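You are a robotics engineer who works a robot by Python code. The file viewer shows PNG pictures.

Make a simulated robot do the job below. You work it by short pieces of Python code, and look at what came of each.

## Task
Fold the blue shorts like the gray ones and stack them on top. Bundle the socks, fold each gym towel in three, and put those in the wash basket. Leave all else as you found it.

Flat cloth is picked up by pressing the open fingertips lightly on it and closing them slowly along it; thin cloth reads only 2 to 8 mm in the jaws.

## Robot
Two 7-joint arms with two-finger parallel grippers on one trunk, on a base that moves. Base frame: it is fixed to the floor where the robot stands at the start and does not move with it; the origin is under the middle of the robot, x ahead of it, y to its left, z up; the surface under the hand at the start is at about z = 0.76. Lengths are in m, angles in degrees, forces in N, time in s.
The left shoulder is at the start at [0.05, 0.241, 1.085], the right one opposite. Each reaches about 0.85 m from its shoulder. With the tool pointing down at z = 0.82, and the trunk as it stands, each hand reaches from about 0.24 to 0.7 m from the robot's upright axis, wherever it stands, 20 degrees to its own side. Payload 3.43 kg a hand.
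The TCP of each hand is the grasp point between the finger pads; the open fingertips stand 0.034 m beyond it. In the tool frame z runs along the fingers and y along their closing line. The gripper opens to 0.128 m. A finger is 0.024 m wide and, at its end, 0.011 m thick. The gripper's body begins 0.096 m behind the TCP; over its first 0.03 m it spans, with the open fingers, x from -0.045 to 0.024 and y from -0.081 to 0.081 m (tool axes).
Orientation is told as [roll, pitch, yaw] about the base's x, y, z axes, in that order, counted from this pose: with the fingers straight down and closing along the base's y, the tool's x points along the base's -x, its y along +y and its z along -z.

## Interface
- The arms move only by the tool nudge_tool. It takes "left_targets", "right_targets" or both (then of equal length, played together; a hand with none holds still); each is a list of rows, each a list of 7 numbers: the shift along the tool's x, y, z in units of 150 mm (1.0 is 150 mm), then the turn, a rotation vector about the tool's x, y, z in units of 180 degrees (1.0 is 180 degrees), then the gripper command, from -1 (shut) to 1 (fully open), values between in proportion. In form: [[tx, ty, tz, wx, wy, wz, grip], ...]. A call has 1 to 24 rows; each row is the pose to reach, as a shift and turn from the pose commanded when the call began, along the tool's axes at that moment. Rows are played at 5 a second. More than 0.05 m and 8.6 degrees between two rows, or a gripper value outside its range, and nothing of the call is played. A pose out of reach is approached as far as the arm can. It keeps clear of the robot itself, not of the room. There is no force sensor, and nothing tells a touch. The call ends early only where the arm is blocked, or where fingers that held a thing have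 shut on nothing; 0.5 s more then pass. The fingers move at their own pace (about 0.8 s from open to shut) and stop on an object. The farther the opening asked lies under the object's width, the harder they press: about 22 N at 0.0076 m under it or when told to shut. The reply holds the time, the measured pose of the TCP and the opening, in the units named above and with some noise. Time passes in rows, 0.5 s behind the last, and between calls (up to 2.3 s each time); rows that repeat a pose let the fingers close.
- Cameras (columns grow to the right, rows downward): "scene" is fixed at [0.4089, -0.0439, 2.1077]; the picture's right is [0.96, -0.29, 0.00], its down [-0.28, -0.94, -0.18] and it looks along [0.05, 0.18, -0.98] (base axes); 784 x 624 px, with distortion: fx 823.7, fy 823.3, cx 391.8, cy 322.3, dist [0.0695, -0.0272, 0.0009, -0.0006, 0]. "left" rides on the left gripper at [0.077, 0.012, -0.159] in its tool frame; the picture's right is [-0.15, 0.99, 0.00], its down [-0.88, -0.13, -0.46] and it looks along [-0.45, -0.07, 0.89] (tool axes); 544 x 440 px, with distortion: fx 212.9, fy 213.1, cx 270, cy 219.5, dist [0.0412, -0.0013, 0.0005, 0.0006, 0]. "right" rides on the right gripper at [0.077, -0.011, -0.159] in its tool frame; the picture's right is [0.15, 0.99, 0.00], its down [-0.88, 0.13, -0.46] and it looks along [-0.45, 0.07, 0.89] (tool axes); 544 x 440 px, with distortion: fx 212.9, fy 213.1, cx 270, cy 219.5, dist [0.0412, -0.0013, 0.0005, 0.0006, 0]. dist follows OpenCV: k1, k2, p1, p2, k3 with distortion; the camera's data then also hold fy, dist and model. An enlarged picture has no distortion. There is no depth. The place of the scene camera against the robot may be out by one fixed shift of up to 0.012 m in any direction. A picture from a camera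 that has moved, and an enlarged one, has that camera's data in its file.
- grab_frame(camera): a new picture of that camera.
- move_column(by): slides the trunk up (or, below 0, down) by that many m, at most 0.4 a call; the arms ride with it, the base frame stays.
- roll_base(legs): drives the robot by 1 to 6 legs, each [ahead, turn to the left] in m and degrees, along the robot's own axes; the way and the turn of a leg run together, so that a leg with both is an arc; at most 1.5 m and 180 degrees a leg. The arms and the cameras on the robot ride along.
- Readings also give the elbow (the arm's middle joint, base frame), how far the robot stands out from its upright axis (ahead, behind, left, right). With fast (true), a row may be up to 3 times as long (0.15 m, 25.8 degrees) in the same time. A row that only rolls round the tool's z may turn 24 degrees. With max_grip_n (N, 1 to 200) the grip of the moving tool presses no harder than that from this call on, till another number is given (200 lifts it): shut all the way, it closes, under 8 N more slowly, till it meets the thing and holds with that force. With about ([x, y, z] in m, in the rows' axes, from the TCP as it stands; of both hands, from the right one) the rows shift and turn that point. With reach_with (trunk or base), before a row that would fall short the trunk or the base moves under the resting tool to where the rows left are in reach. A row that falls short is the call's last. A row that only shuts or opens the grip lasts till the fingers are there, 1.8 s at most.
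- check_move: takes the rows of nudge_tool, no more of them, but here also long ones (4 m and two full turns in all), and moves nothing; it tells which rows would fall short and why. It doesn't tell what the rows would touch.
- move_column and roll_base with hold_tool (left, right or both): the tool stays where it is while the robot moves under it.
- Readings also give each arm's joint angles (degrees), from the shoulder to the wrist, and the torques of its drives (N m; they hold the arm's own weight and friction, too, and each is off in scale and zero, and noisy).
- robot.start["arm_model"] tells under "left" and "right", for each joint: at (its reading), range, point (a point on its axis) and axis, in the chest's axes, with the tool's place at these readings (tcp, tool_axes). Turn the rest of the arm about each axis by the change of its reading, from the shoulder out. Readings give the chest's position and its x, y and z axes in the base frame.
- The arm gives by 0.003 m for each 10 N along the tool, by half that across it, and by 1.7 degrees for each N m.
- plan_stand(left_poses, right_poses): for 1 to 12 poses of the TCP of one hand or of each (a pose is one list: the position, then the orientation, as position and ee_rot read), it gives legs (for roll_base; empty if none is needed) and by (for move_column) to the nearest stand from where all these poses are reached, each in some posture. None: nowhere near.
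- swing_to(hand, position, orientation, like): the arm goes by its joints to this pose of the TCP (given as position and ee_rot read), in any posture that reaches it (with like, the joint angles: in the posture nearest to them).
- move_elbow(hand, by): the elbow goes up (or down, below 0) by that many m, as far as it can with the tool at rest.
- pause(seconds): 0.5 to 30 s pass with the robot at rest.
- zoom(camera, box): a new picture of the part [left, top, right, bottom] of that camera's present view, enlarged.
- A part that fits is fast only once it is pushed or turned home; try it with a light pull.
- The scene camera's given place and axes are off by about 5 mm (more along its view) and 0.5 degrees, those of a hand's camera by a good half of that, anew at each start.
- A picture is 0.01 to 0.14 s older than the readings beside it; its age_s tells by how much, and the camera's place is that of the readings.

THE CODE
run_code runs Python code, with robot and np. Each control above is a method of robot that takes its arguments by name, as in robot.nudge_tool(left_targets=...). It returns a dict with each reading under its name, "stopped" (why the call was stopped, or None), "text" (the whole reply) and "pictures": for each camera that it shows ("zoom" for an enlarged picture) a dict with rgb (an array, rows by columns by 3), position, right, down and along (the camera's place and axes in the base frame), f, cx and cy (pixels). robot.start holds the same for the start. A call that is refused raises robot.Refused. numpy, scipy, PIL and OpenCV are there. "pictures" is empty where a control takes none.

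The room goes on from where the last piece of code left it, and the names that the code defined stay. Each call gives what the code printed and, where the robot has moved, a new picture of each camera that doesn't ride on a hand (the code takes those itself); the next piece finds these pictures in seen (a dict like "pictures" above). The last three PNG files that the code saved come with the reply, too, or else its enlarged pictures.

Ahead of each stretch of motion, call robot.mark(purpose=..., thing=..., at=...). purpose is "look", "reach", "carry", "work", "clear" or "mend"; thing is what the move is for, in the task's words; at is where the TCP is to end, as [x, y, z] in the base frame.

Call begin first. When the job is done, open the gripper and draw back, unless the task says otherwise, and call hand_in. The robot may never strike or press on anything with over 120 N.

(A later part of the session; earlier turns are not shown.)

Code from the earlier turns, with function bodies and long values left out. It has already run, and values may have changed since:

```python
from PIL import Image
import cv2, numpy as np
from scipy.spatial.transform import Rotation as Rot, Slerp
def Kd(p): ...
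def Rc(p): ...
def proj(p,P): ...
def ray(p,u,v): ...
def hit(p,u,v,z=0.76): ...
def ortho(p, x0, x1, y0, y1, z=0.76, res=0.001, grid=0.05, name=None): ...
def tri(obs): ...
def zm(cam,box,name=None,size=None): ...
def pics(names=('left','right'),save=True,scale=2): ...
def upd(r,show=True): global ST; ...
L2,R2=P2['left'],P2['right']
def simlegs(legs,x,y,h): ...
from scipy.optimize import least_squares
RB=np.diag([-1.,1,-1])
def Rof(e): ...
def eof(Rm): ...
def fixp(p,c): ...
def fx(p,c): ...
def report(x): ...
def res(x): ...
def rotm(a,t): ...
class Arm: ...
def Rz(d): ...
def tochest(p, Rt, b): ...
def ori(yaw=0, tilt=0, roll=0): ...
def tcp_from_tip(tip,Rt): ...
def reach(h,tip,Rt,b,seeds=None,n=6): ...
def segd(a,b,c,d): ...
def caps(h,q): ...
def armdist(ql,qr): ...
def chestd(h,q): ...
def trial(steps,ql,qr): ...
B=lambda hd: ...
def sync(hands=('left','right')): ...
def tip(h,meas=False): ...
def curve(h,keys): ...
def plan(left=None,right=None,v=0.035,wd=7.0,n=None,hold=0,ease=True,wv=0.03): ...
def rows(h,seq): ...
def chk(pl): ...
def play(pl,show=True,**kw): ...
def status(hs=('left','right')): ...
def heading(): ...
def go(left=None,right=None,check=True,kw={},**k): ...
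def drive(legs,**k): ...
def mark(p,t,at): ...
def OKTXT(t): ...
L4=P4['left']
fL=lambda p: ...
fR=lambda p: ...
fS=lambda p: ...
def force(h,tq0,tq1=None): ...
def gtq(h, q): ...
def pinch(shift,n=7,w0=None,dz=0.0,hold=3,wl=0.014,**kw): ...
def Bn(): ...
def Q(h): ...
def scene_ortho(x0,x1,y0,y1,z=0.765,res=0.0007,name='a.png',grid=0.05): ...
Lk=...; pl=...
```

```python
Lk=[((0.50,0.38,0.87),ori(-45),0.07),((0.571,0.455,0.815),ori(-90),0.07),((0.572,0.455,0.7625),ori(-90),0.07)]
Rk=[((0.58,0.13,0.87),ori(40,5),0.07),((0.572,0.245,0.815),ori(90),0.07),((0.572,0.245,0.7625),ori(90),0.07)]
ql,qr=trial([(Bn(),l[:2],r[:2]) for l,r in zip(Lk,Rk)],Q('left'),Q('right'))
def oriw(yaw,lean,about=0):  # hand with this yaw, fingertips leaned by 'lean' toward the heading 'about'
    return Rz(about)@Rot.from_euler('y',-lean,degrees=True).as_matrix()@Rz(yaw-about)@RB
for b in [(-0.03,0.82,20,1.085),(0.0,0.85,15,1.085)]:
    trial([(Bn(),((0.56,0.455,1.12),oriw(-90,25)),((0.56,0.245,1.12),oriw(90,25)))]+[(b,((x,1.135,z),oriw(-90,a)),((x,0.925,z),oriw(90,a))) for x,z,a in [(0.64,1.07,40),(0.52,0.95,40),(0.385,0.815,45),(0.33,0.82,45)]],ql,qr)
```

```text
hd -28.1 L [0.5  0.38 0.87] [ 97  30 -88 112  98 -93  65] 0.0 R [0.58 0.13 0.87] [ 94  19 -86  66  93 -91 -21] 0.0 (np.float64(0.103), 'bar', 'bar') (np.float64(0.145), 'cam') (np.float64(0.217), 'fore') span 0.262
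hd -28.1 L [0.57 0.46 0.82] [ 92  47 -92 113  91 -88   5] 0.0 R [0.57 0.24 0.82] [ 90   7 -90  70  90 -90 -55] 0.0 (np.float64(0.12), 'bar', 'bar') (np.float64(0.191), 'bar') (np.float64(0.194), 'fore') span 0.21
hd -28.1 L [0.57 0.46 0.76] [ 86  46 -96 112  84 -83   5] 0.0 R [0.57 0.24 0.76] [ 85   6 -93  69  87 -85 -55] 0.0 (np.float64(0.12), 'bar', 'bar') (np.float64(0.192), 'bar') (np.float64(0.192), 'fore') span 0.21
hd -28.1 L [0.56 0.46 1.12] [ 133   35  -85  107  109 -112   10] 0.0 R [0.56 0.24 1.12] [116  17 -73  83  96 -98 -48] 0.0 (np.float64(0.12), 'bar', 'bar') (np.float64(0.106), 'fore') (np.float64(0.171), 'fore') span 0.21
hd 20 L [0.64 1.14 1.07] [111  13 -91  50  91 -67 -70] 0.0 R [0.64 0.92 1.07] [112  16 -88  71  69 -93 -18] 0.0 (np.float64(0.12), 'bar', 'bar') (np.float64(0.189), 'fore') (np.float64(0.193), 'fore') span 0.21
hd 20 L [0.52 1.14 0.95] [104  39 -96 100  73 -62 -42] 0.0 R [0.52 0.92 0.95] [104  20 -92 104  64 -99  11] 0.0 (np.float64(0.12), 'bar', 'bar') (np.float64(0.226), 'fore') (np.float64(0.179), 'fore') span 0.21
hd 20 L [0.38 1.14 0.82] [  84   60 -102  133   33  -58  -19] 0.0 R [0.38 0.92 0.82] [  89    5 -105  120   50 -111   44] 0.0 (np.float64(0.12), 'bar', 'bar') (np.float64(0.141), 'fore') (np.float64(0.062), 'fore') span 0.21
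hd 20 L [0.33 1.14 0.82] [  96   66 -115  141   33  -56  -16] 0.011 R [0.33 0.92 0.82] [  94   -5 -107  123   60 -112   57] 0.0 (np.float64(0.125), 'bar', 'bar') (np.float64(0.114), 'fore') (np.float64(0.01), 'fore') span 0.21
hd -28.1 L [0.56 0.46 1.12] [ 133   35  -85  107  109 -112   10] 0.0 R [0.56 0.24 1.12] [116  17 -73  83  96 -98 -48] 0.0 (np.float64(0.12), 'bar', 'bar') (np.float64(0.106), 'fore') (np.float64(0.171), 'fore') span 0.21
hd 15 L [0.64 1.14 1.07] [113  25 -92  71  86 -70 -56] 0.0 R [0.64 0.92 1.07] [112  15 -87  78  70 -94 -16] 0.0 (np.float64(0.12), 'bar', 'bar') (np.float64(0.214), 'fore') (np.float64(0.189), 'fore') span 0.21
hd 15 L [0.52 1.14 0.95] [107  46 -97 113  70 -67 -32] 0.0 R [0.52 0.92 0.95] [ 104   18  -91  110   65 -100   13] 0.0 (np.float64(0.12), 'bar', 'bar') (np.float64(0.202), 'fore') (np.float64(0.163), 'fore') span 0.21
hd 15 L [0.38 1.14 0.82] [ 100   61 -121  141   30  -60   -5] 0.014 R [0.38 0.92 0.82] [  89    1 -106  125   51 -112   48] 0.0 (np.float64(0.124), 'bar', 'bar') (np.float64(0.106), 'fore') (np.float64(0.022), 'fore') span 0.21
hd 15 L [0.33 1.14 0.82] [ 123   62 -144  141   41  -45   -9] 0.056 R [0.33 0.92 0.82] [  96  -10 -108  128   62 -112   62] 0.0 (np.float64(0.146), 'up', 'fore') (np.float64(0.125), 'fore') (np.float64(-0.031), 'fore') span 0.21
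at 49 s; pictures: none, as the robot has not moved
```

```python
mark('reach','blue shorts',[0.572,0.455,0.797])
go(left=Lk[:2]+[((0.572,0.455,0.785),ori(-90),0.07)],right=Rk[:2]+[((0.572,0.245,0.785),ori(90),0.07)],wd=8)
go(left=Lk[2:],right=Rk[2:],v=0.01,hold=1)
P13=pics()
```

```text
left tip [0.572  0.4552 0.7846] err mm [-0.   0.2 -0.4] rot [-0.2, 0.1, -90.1] w 0.0699 q [88, 46, -93, 113, 87, -86, 4] tq [11.82, 0.54, 5.32, 0.35, -0.06, 0.19, 0.04]
right tip [0.5717 0.245  0.7848] err mm [-0.3  0.  -0.2] rot [0.1, 0.0, 89.8] w 0.0705 q [87, 7, -92, 70, 88, -87, -55] tq [16.07, 0.51, 6.41, 0.91, 0.02, -0.05, 0.12]
t 52.5 chest [0.1185, 0.4865, 1.0867] hd -28.1
left tip [0.5723 0.4551 0.7647] err mm [0.3 0.1 2.2] rot [0.0, 0.0, -90.0] w 0.0698 q [85, 46, -94, 112, 84, -84, 4] tq [10.59, 0.04, 3.92, 0.37, 0.09, 0.37, 0.0]
right tip [0.5721 0.2449 0.7648] err mm [ 0.1 -0.1  2.3] rot [-0.1, 0.1, 90.0] w 0.0693 q [85, 6, -92, 69, 86, -86, -55] tq [13.84, -0.26, 4.87, 1.13, 0.01, -0.05, 0.09]
t 54.2 chest [0.1181, 0.4867, 1.0867] hd -28.1
at 54 s; pictures: scene, left.png, right.png
```

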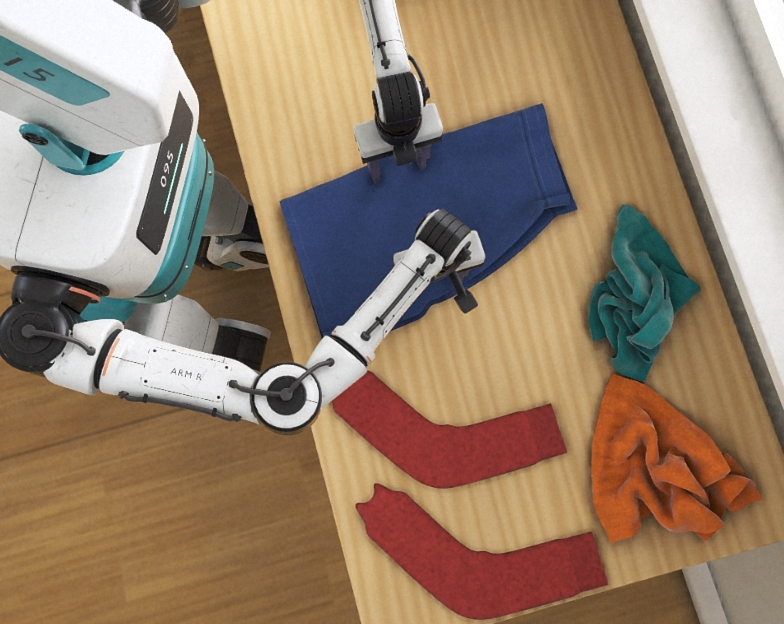

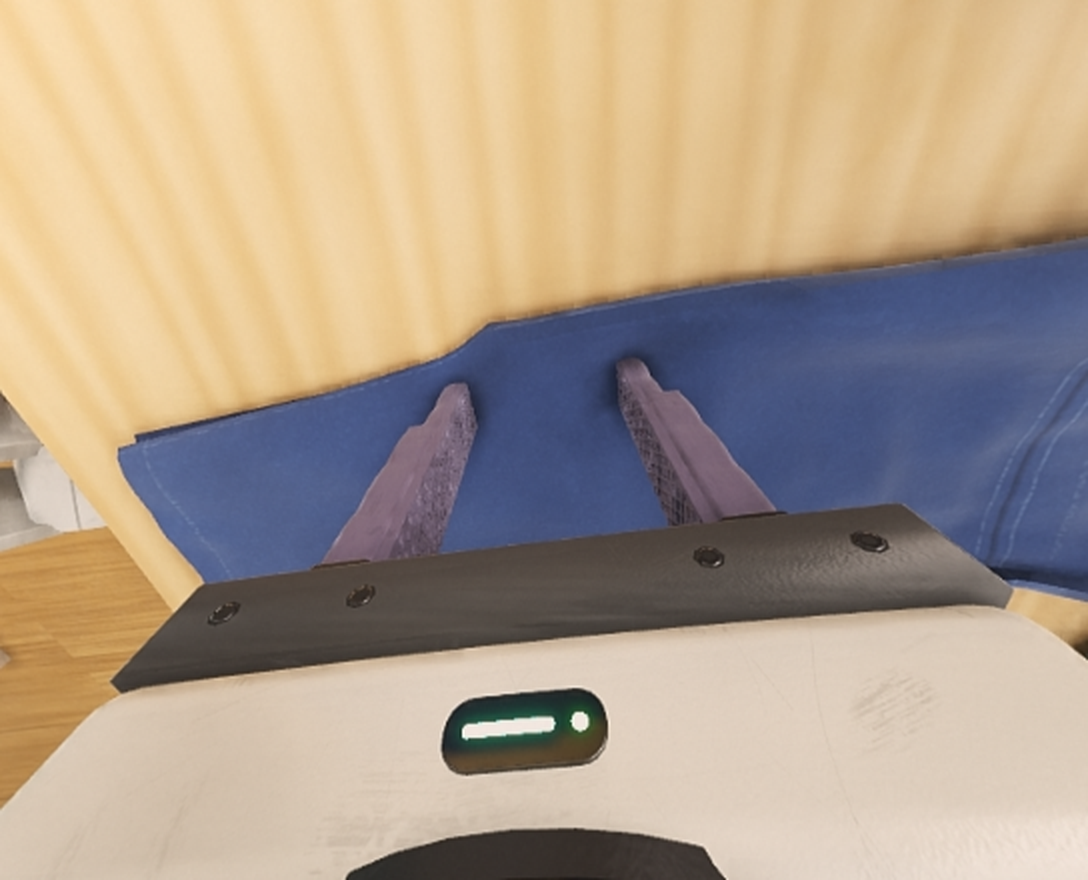

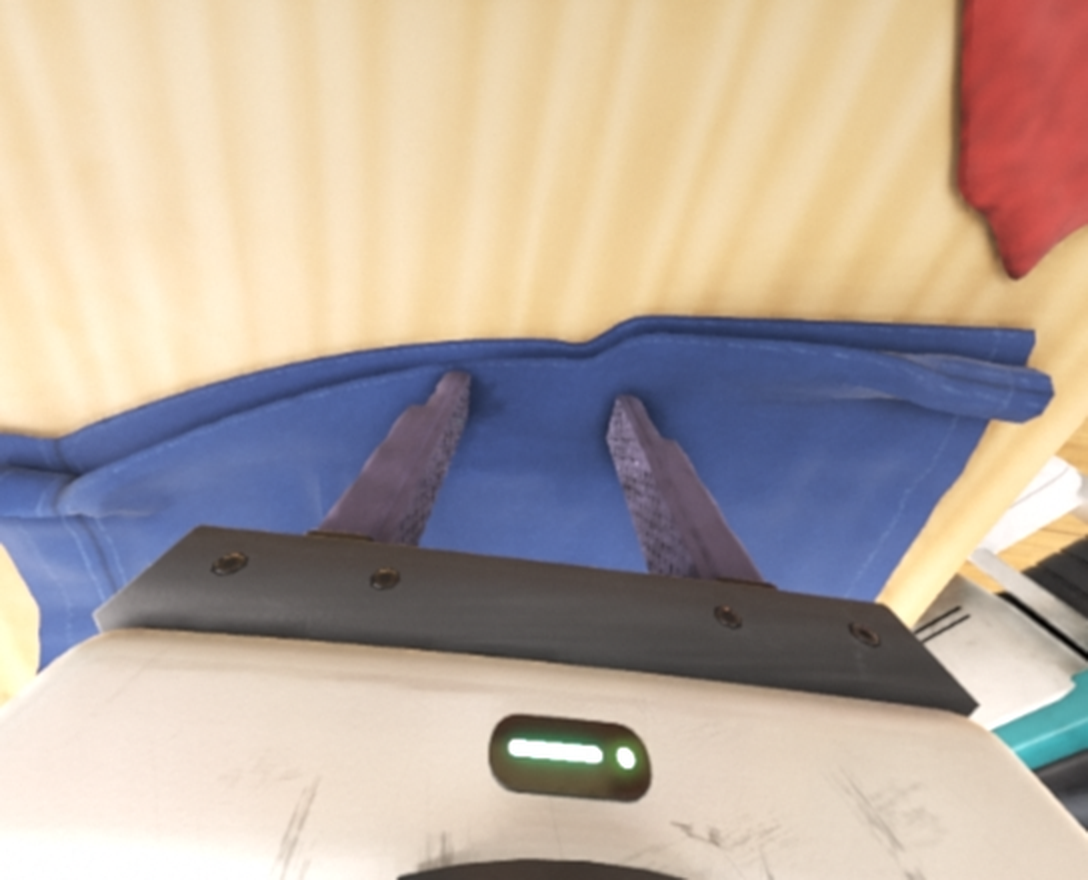

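```python
mark('work','blue shorts',[0.572,0.455,0.797])
pinch({'left':(0,0,0),'right':(0,0,0)},n=9,wl=0.018,max_grip_n=12)
zm('left',(170,110,390,270),'a.png',1.6); zm('right',(170,110,390,270),'b.png',1.6);
```

```text
left tip [0.5721 0.4541 0.7653] err mm [ 0.1 -0.9  2.8] rot [0.3, -0.3, -90.1] w 0.0132 q [85, 46, -94, 113, 84, -84, 5] tq [9.25, 0.72, 3.28, 0.52, 0.25, -0.06, 0.02]
right tip [0.5729 0.2459 0.7662] err mm [0.9 0.9 3.7] rot [-0.3, -0.3, 90.0] w 0.0138 q [85, 6, -92, 69, 86, -86, -56] tq [12.51, 0.58, 4.33, 1.13, 0.01, -0.14, 0.13]
t 59.8 chest [0.118, 0.4867, 1.0867] hd -28.1
at 60 s; pictures: scene, a.png, b.png
```

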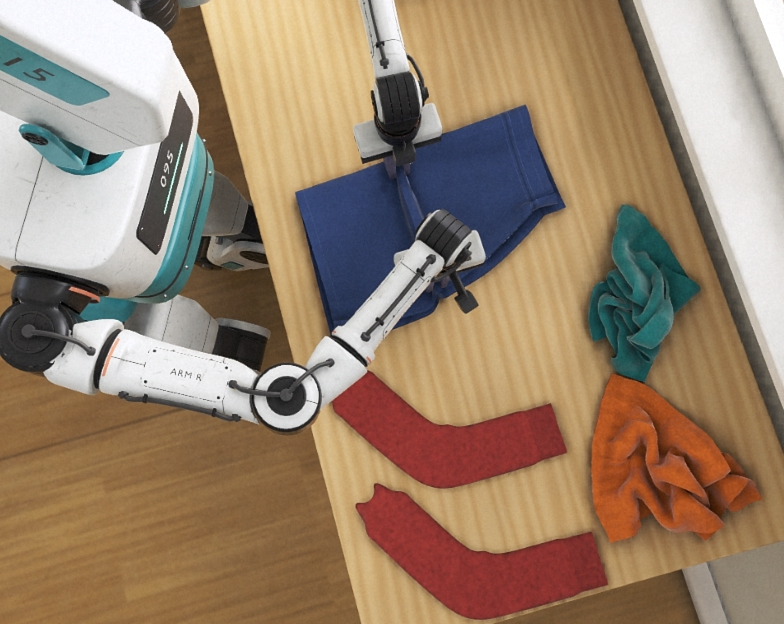

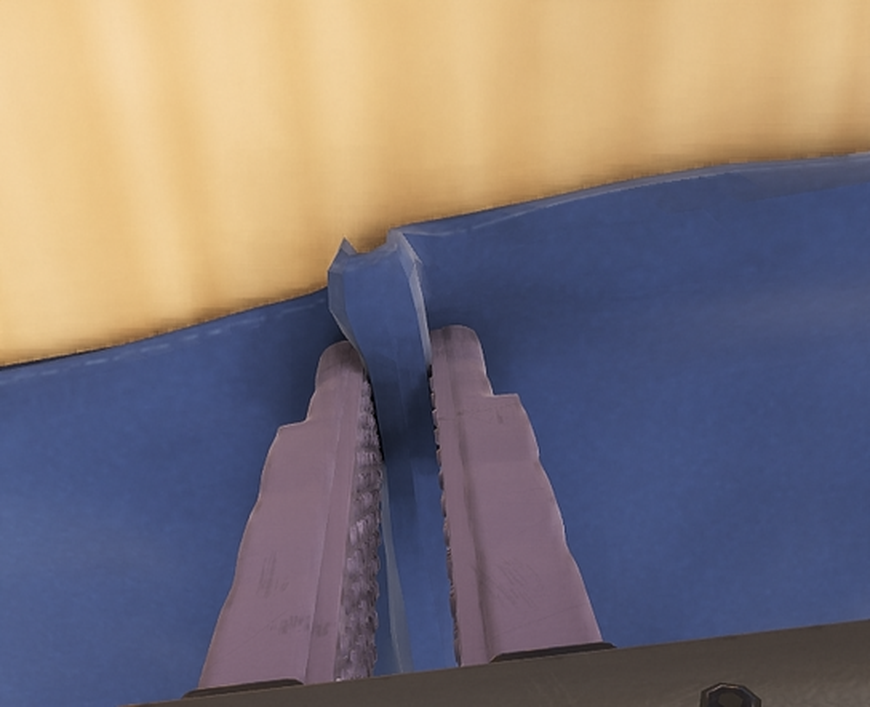

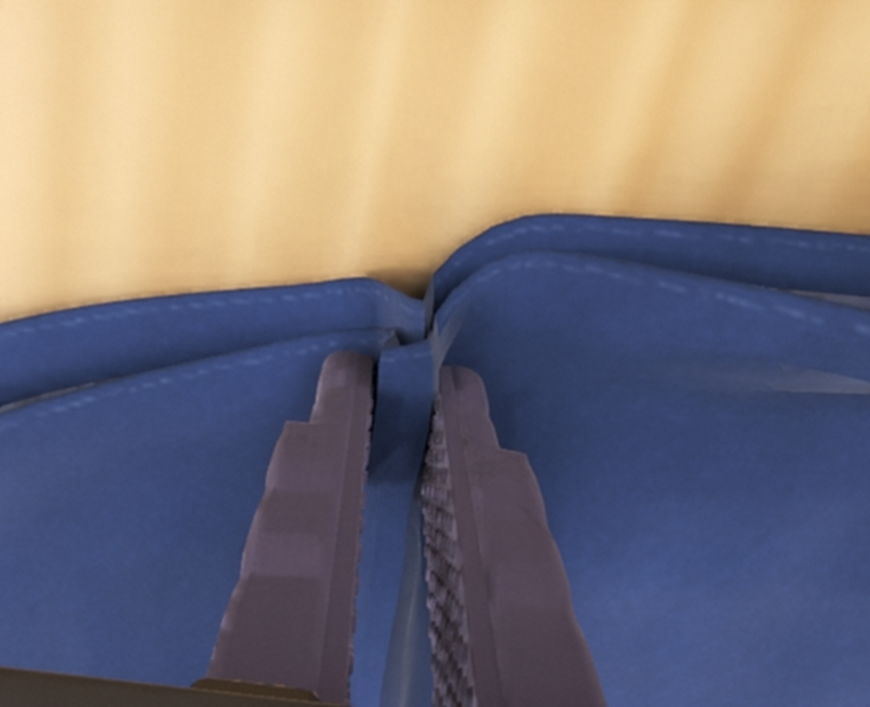

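```python
mark('carry','blue shorts',[0.56,0.455,0.90])
go(left=[((0.572,0.455,0.87),ori(-90),0)],right=[((0.572,0.245,0.87),ori(90),0)],v=0.02)
P14=pics()
```

```text
left tip [0.572  0.4548 0.8703] err mm [-0.  -0.2  0.3] rot [0.0, -0.2, -90.1] w 0.0127 q [96, 46, -88, 112, 97, -95, 4] tq [12.6, -0.78, 5.35, -0.81, 0.06, -0.09, 0.0]
right tip [0.5721 0.2454 0.87  ] err mm [0.1 0.4 0. ] rot [-0.1, -0.1, 90.1] w 0.0115 q [95, 6, -87, 69, 94, -95, -55] tq [17.01, 0.61, 6.76, -0.03, 0.03, -0.26, 0.02]
t 61.5 chest [0.1188, 0.4865, 1.0864] hd -28.1
at 62 s; pictures: scene, left.png, right.png
```

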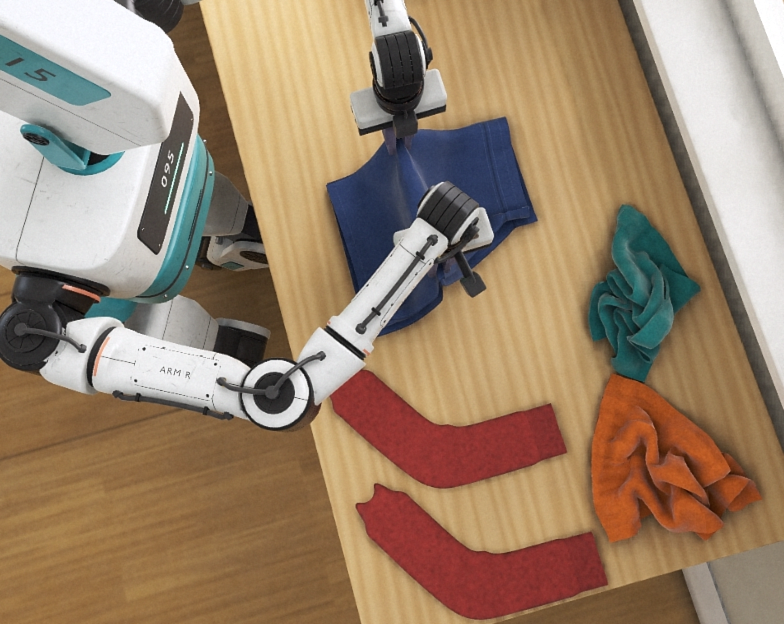

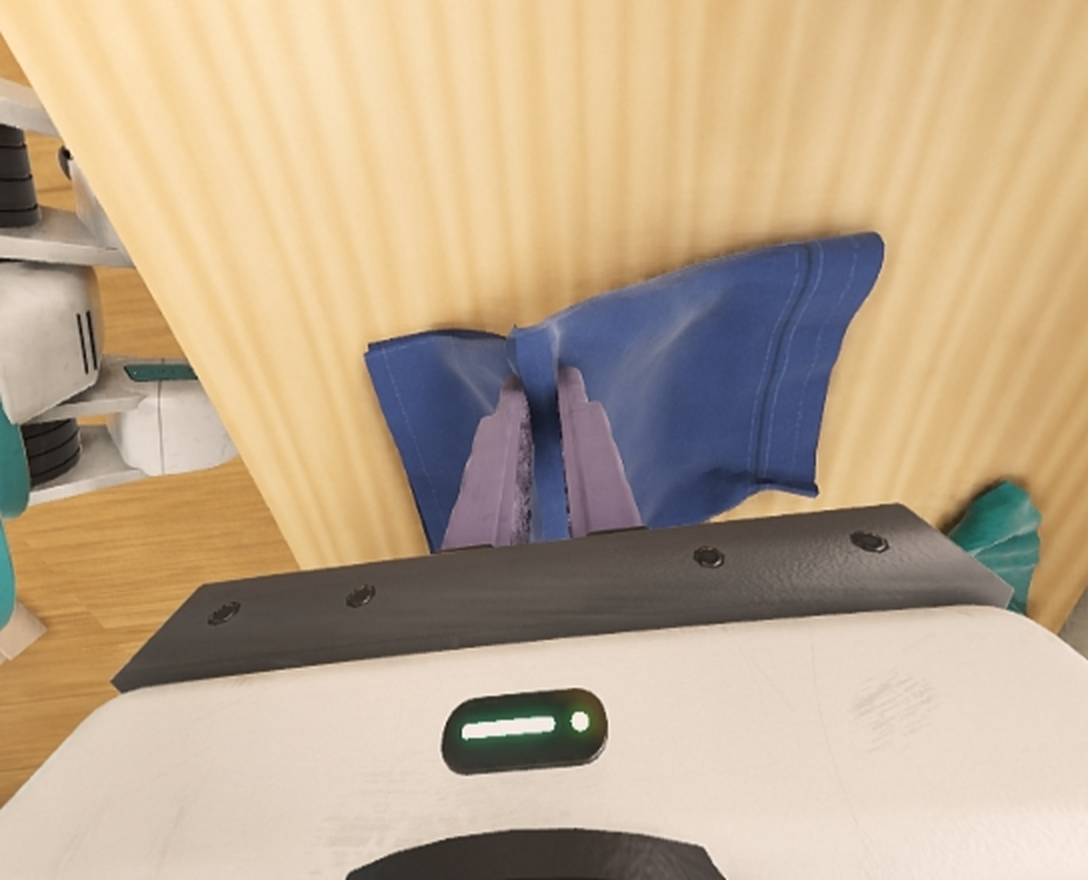

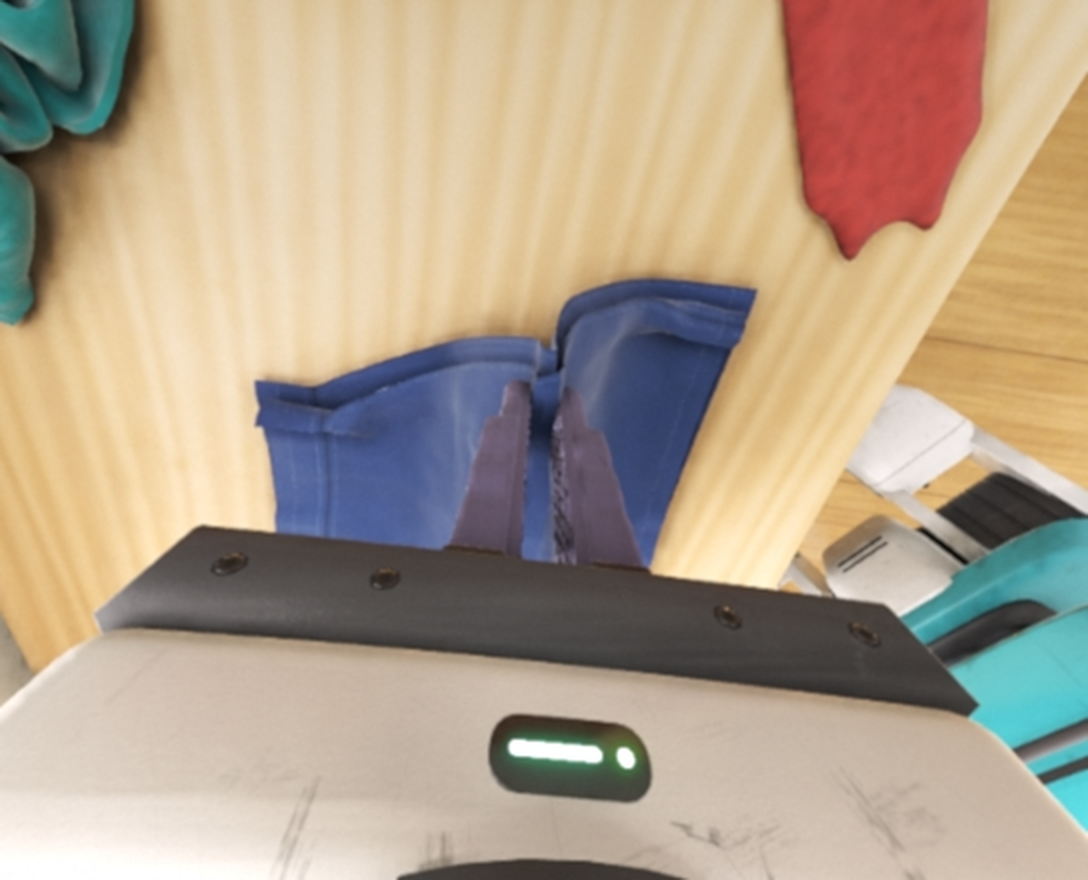

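```python
Image.fromarray(L4['rgb']).resize((1088,880),Image.LANCZOS).save('a.png')
ortho(fR(R2),-0.9,0.8,0.9,2.0,z=0.76,res=0.002,grid=0.1,name='b.png')
for b in [(-0.08,0.83,18,1.085),(-0.06,0.80,25,1.085),(-0.07,0.78,25,1.085)]:
    print(b)
    trial([(b,((x,1.135,z),oriw(-90,a)),((x,0.925,z),oriw(90,a))) for x,z,a in [(0.45,1.135-0.06,25),(0.63,1.04,45),(0.52,0.94,42),(0.385,0.815,42),(0.335,0.82,42)]],np.array([120,35,-88,100,100,-100,0.]),np.array([116,17,-73,83,96,-98,-48.]))
```

```text
(-0.08, 0.83, 18, 1.085)
hd 18 L [0.45 1.14 1.08] [115  28 -86  76  95 -90 -58] 0.0 R [0.45 0.92 1.08] [ 117   15  -83   82   89 -105   -7] 0.0 (np.float64(0.12), 'bar', 'bar') (np.float64(0.214), 'fore') (np.float64(0.174), 'fore') span 0.21
hd 18 L [0.63 1.14 1.04] [105  14 -89  51  82 -60 -67] 0.0 R [0.63 0.92 1.04] [110  15 -96  70  66 -83 -17] 0.0 (np.float64(0.12), 'bar', 'bar') (np.float64(0.198), 'fore') (np.float64(0.194), 'fore') span 0.21
hd 18 L [0.52 1.14 0.94] [100  35 -94  92  69 -60 -44] 0.0 R [0.52 0.92 0.94] [105  19 -98  97  62 -89   7] 0.0 (np.float64(0.12), 'bar', 'bar') (np.float64(0.235), 'fore') (np.float64(0.193), 'fore') span 0.21
hd 18 L [0.38 1.14 0.82] [ 85  53 -99 123  42 -59 -23] 0.0 R [0.38 0.92 0.82] [  93   11 -106  116   51  -99   35] 0.0 (np.float64(0.12), 'bar', 'bar') (np.float64(0.177), 'fore') (np.float64(0.115), 'fore') span 0.21
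hd 18 L [0.34 1.14 0.82] [ 85  60 -99 134  39 -62 -20] 0.0 R [0.34 0.92 0.82] [  92    6 -104  121   54 -106   43] 0.0 (np.float64(0.12), 'bar', 'bar') (np.float64(0.14), 'fore') (np.float64(0.067), 'fore') span 0.21
(-0.06, 0.8, 25, 1.085)
hd 25 L [0.45 1.14 1.08] [114  23 -85  71  96 -88 -64] 0.0 R [0.45 0.92 1.08] [ 118   19  -83   87   90 -108    1] 0.0 (np.float64(0.12), 'bar', 'bar') (np.float64(0.206), 'fore') (np.float64(0.172), 'fore') span 0.21
hd 25 L [0.63 1.14 1.04] [104   6 -87  43  86 -59 -76] 0.0 R [0.63 0.92 1.04] [112  21 -97  78  66 -88 -10] 0.0 (np.float64(0.12), 'bar', 'bar') (np.float64(0.184), 'fore') (np.float64(0.205), 'fore') span 0.21
hd 25 L [0.52 1.14 0.94] [ 99  30 -92  87  72 -58 -50] 0.0 R [0.52 0.92 0.94] [107  23 -99 102  63 -94  13] 0.0 (np.float64(0.12), 'bar', 'bar') (np.float64(0.231), 'fore') (np.float64(0.189), 'fore') span 0.21
hd 25 L [0.38 1.14 0.82] [ 84  50 -97 120  46 -56 -31] 0.0 R [0.38 0.92 0.82] [  93   11 -106  118   55 -104   43] 0.0 (np.float64(0.12), 'bar', 'bar') (np.float64(0.187), 'fore') (np.float64(0.107), 'fore') span 0.21
hd 25 L [0.34 1.14 0.82] [ 84  58 -97 130  43 -58 -29] 0.0 R [0.34 0.92 0.82] [  92    5 -104  121   58 -110   50] 0.0 (np.float64(0.12), 'bar', 'bar') (np.float64(0.155), 'fore') (np.float64(0.062), 'fore') span 0.21
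(-0.07, 0.78, 25, 1.085)
hd 25 L [0.45 1.14 1.08] [114  23 -85  67  96 -88 -69] 0.0 R [0.45 0.92 1.08] [ 117   15  -84   81   89 -107   -2] 0.0 (np.float64(0.12), 'bar', 'bar') (np.float64(0.207), 'fore') (np.float64(0.174), 'fore') span 0.21
hd 25 L [0.63 1.14 1.04] [104   3 -86  34  89 -59 -83] 0.0 R [0.63 0.92 1.04] [111  17 -97  71  66 -86 -12] 0.0 (np.float64(0.12), 'bar', 'bar') (np.float64(0.18), 'fore') (np.float64(0.198), 'fore') span 0.21
hd 25 L [0.52 1.14 0.94] [ 98  30 -92  83  74 -57 -55] 0.0 R [0.52 0.92 0.94] [106  19 -99  97  63 -93  11] 0.0 (np.float64(0.12), 'bar', 'bar') (np.float64(0.235), 'fore') (np.float64(0.194), 'fore') span 0.21
hd 25 L [0.38 1.14 0.82] [ 84  51 -96 116  48 -53 -35] 0.0 R [0.38 0.92 0.82] [  94    9 -106  113   55 -101   40] 0.0 (np.float64(0.12), 'bar', 'bar') (np.float64(0.203), 'fore') (np.float64(0.125), 'fore') span 0.21
hd 25 L [0.34 1.14 0.82] [ 83  59 -96 127  46 -55 -33] 0.0 R [0.34 0.92 0.82] [  93    3 -104  116   58 -108   47] 0.0 (np.float64(0.12), 'bar', 'bar') (np.float64(0.174), 'fore') (np.float64(0.08), 'fore') span 0.21
at 62 s; pictures: a.png, b.png
```

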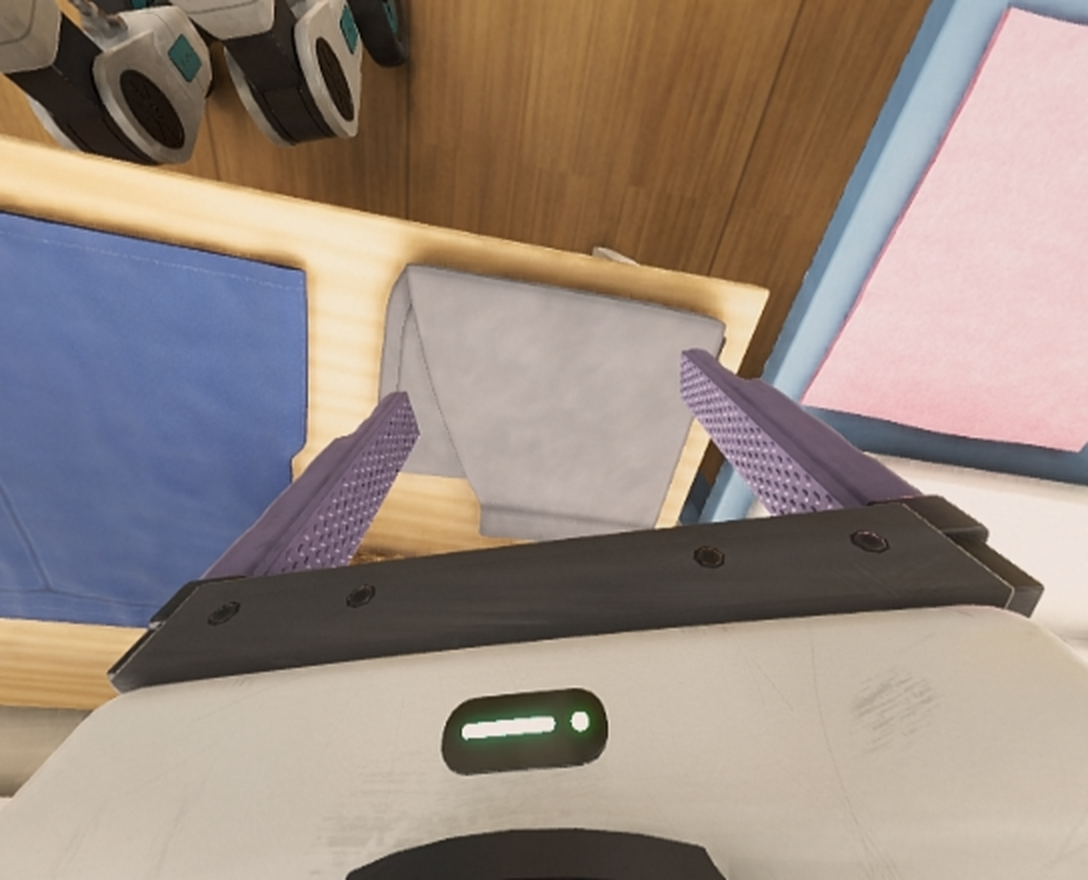

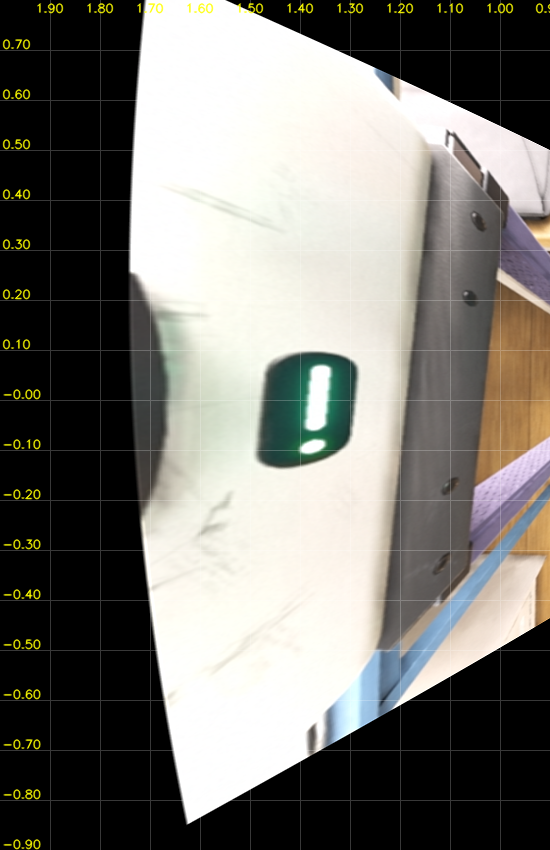

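```python
mark('carry','blue shorts',[0.55,0.455,1.11])
go(left=[((0.565,0.455,1.0),oriw(-90,8),0),((0.555,0.455,1.085),oriw(-90,20),0)],right=[((0.565,0.245,1.0),oriw(90,8),0),((0.555,0.245,1.085),oriw(90,20),0)],v=0.03)
P15=pics()
def solve_legs(f,x0,target):
    b=Bn(); s=least_squares(lambda x:(simlegs2(f(x),b[0],b[1],b[2])-target)*[1,1,.01],x0); return [[round(float(a),4),round(float(t),2)] for a,t in f(s.x)]
def simlegs2(legs,x,y,h):
    for a,t in legs:
        t=np.radians(t);h0=np.radians(h); k=np.sinc(t/2/np.pi)
        x+=a*k*np.cos(h0+t/2);y+=a*k*np.sin(h0+t/2);h+=np.degrees(t)
    return np.array([x,y,h])
legs=solve_legs(lambda x:[[-0.10,x[0]],[x[1],0],[0,x[2]]],[-36,-.25,86],np.array([-0.06,0.79,22]));print(legs)
```

```text
left tip [0.555  0.455  1.0846] err mm [ 0.   0.  -0.4] rot [19.8, 0.1, -90.2] w 0.0126 q [137, 37, -94, 110, 114, -104, 9] tq [9.59, -1.14, 4.21, -4.45, -0.37, -0.25, -0.05]
right tip [0.5552 0.2446 1.085 ] err mm [ 0.2 -0.4 -0. ] rot [-20.0, 0.0, 89.9] w 0.0115 q [114, 16, -75, 83, 97, -99, -48] tq [13.84, 1.32, 6.93, -0.99, -0.48, 0.2, 0.02]
t 64.0 chest [0.1189, 0.4866, 1.0858] hd -28.1
[[-0.1, -36.37], [-0.2575, 0.0], [0.0, 86.47]]
at 65 s; pictures: scene, left.png, right.png
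```

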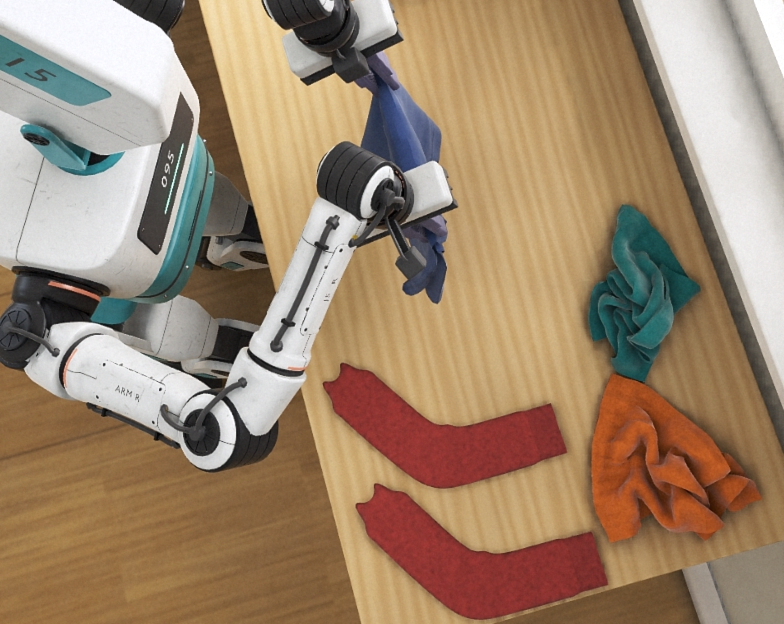

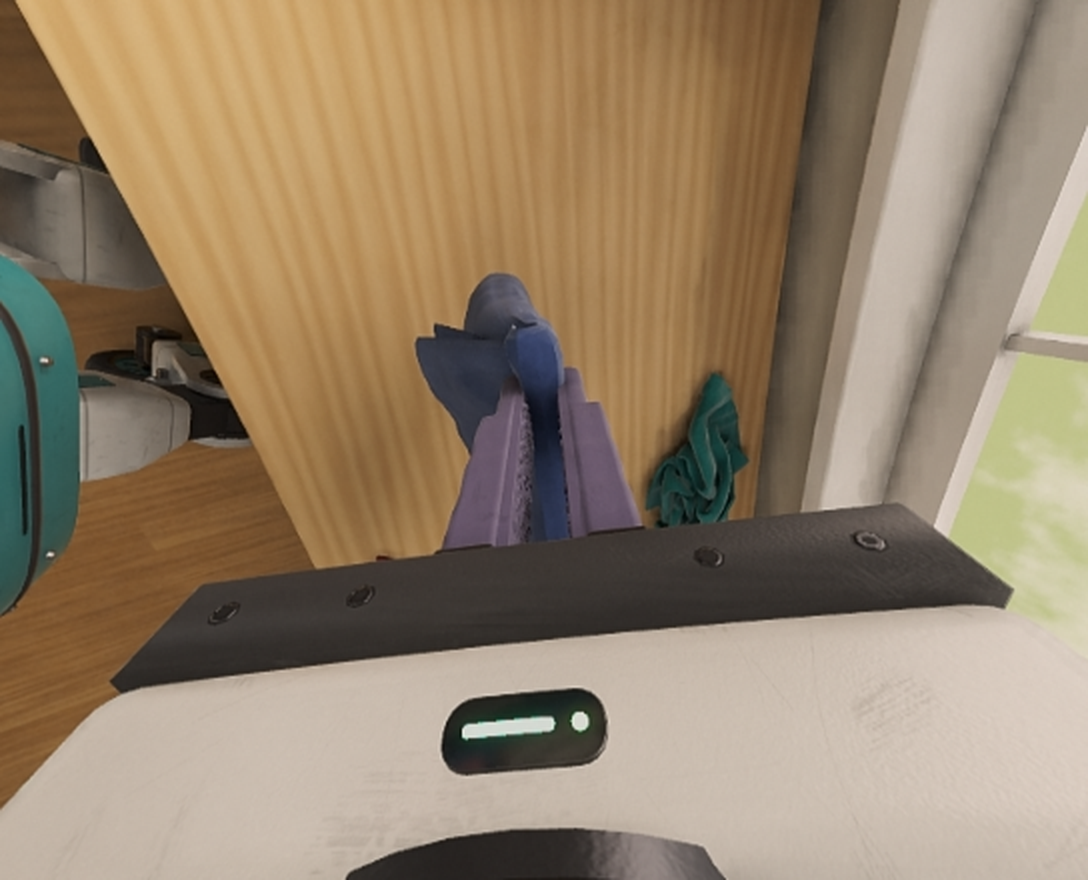

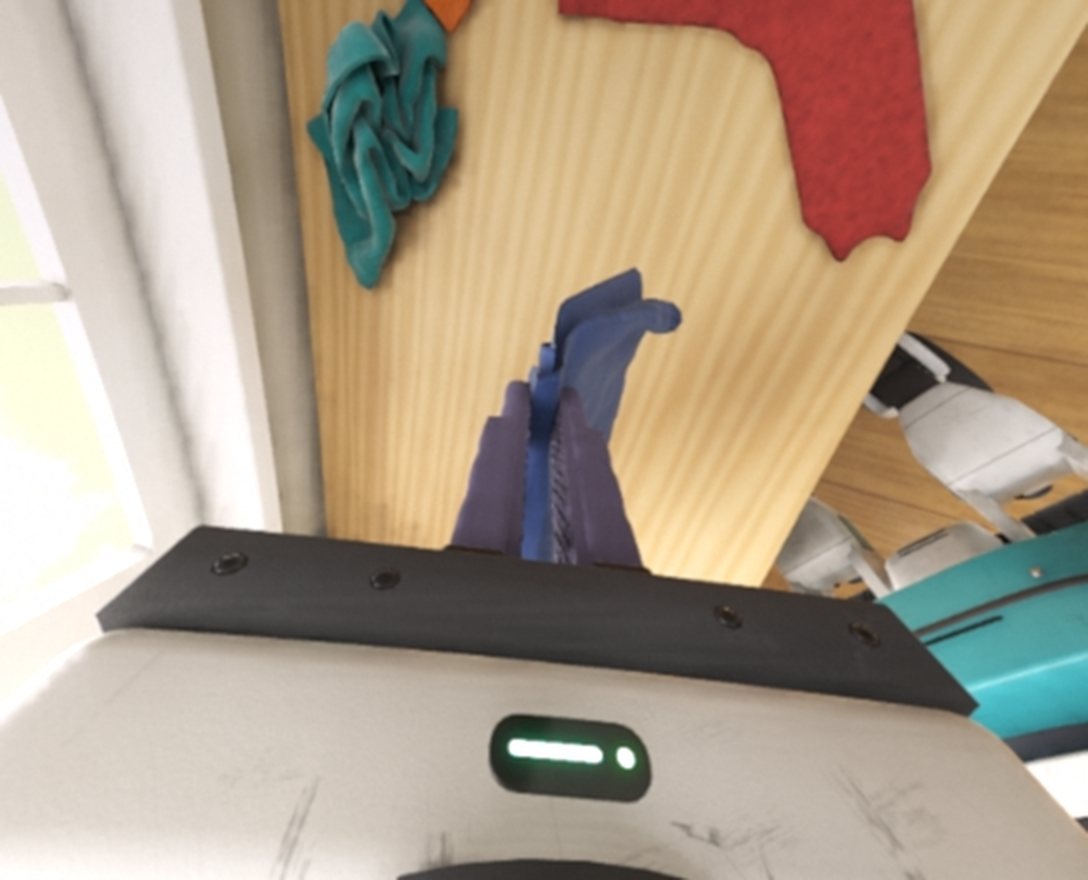

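```python
mark('carry','blue shorts',[0.25,1.11,1.117])
drive(legs)
P16=pics()
```

```text
stopped None
left tip [0.2479 1.1055 1.0842] err mm [0. 0. 0.] rot [20.1, -0.2, -40.7] w 0.0112 q [136, 38, -94, 110, 113, -104, 9] tq [10.19, -1.02, 4.15, -4.1, -0.5, -0.16, -0.01]
right tip [0.4073 0.9691 1.085 ] err mm [0. 0. 0.] rot [-20.0, -0.2, 139.6] w 0.0108 q [114, 16, -74, 83, 97, -99, -48] tq [14.03, 0.82, 6.39, -1.23, -0.3, 0.3, 0.09]
t 72.4 chest [-0.0602, 0.7952, 1.0859] hd 21.3
at 73 s; pictures: scene, left.png, right.png
```

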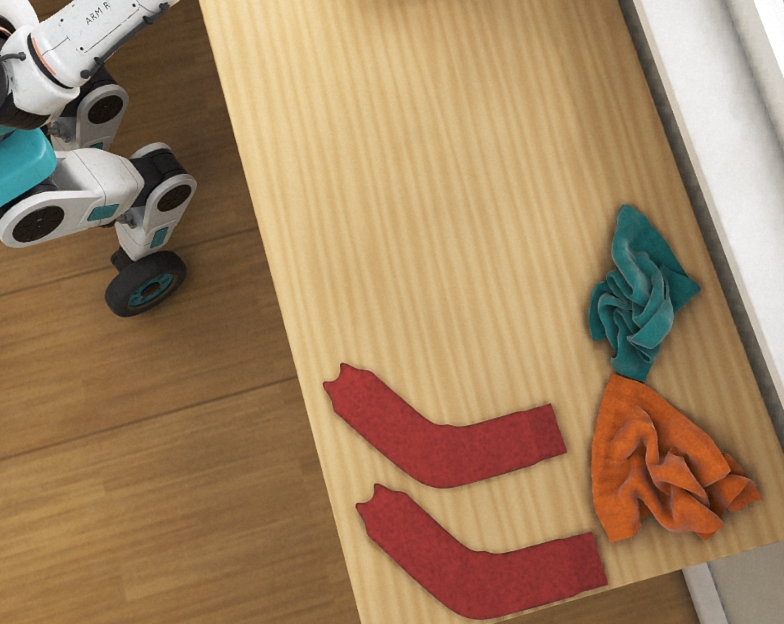

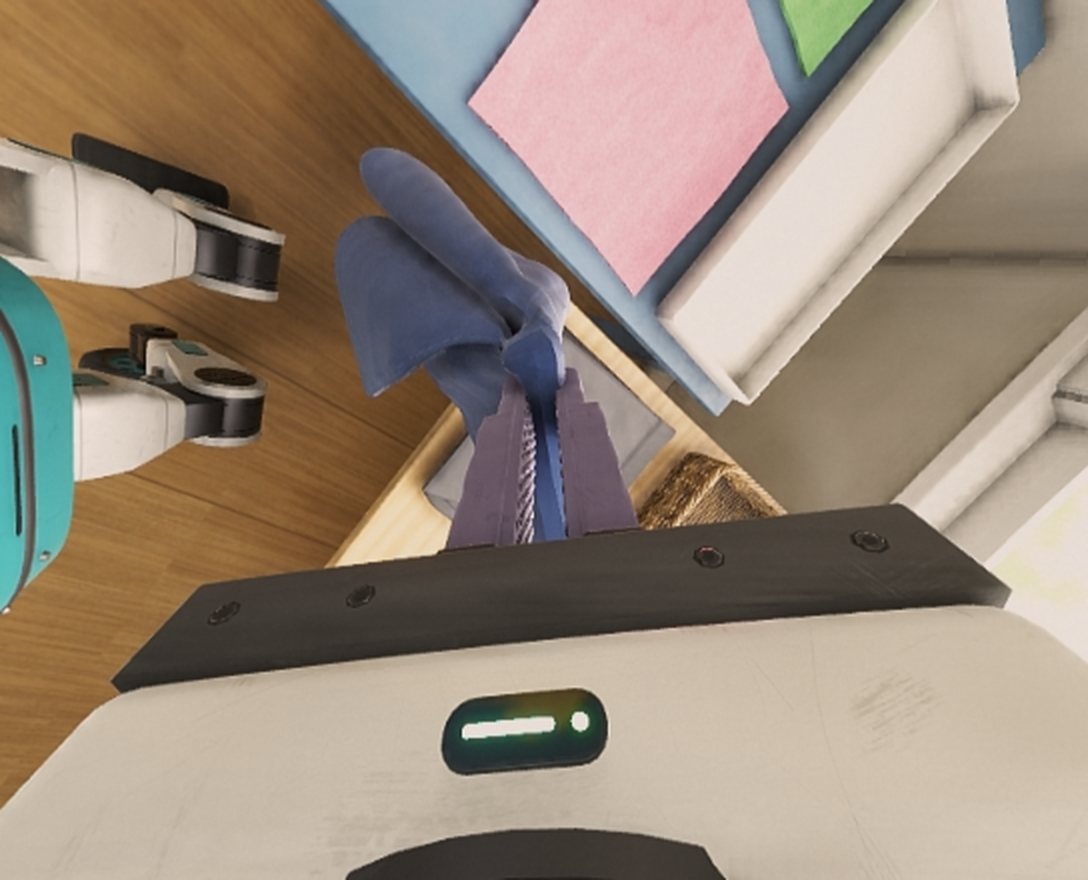

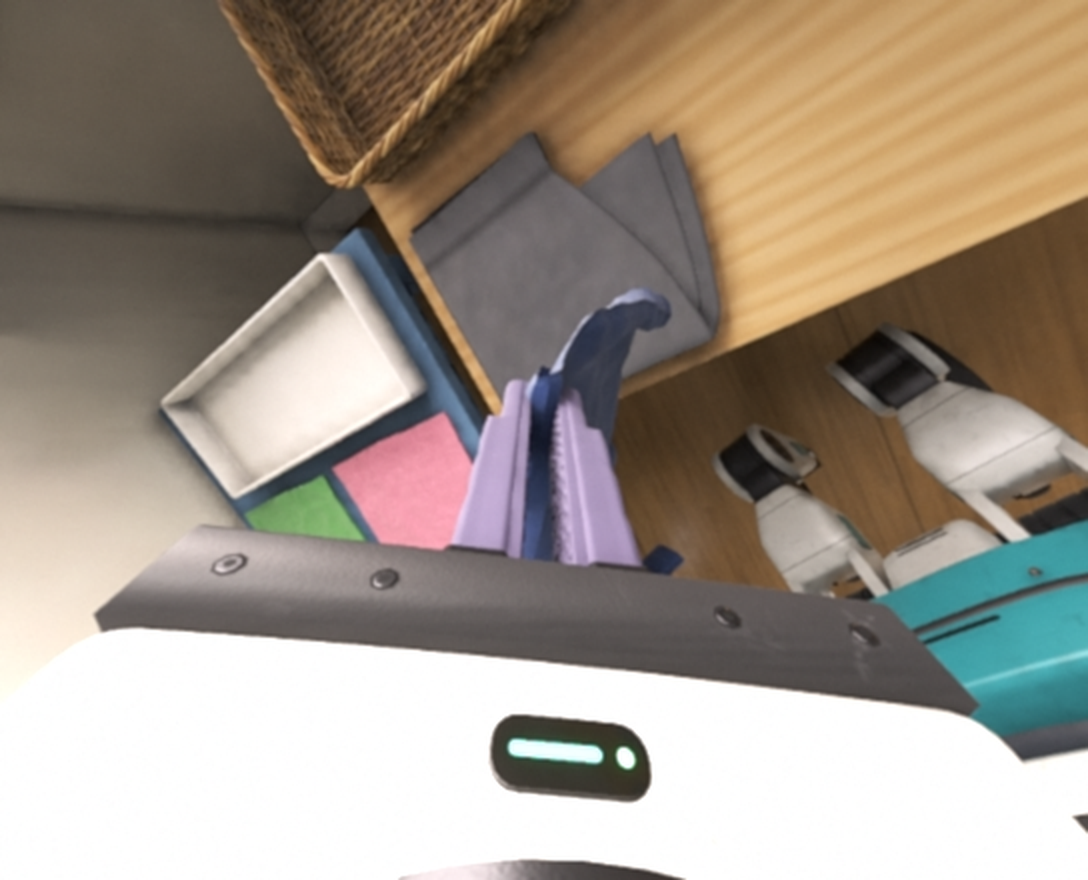

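```python
P17=pics()
```

```text
at 76 s; pictures: left.png, right.png
```

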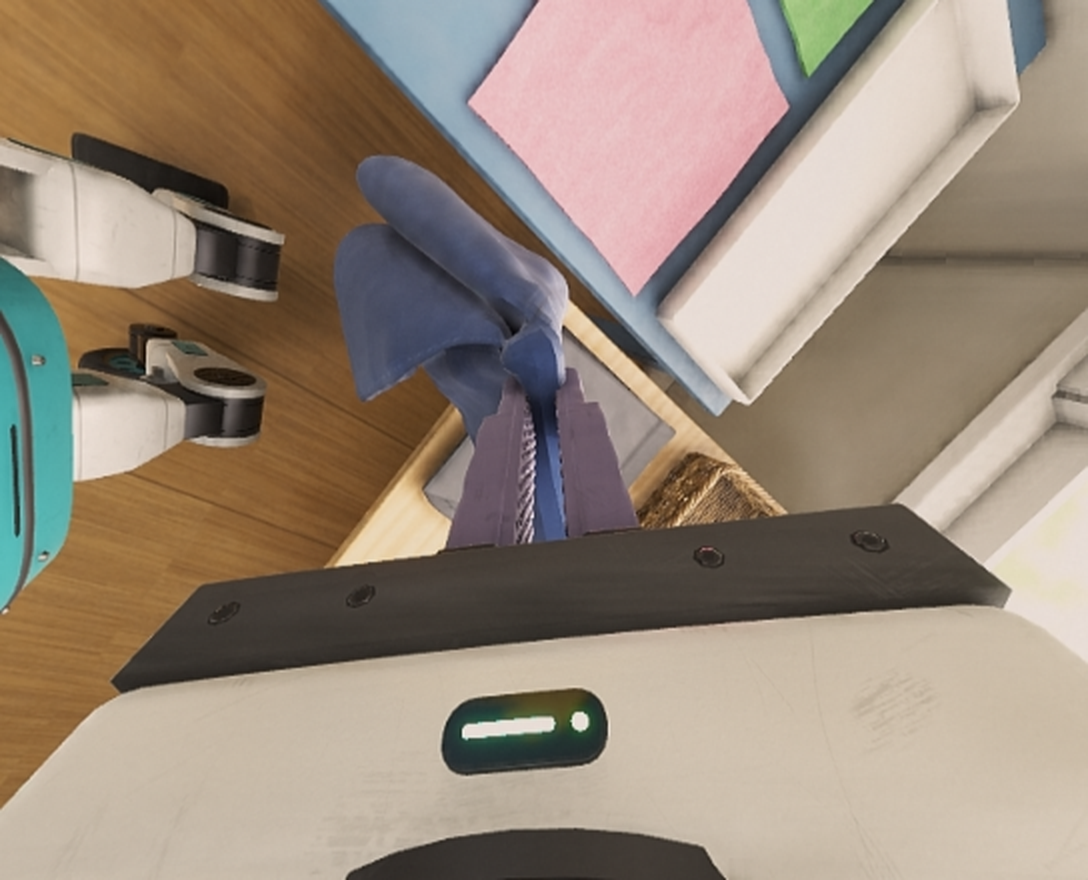

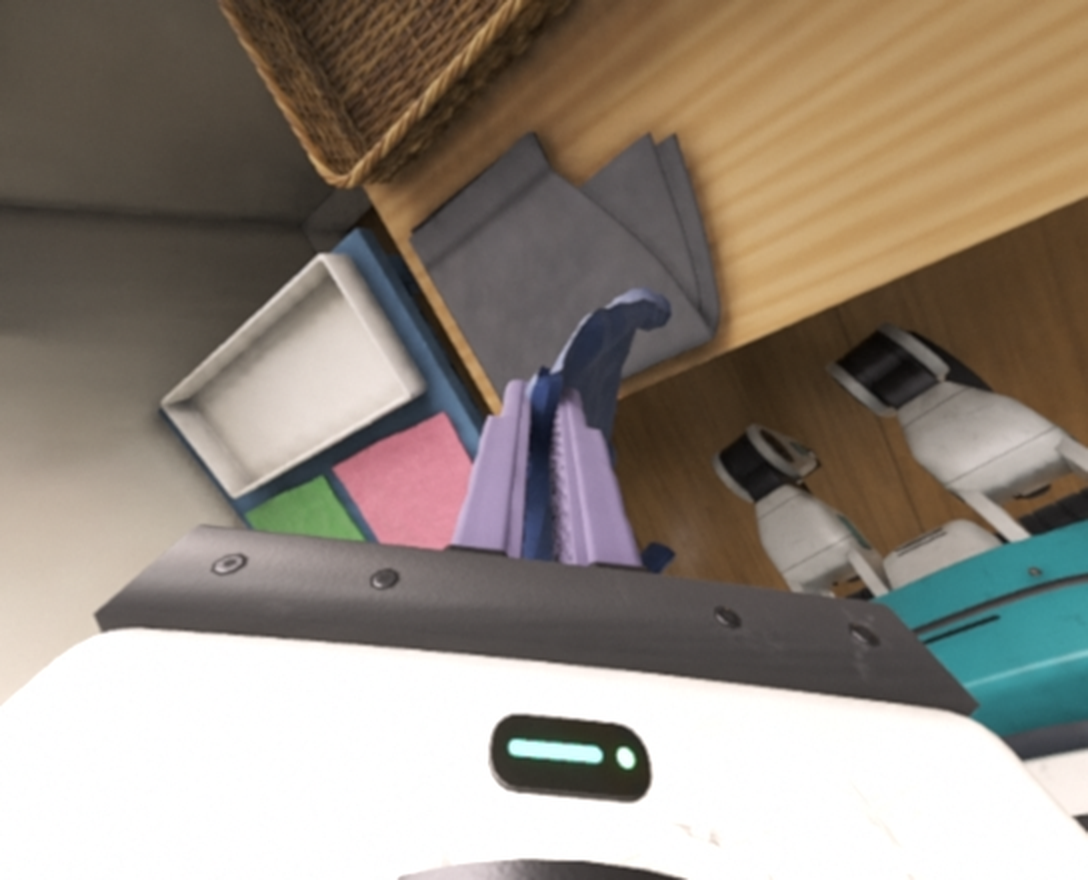

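```python
zm('left',(150,60,320,260),'a.png',2); zm('right',(230,120,380,310),'b.png',2)
ortho(fR(P17['right']),0.28,1.0,0.7,1.3,z=0.79,res=0.0008,name='c.png');
```

```text
at 78 s; pictures: a.png, b.png, c.png
```

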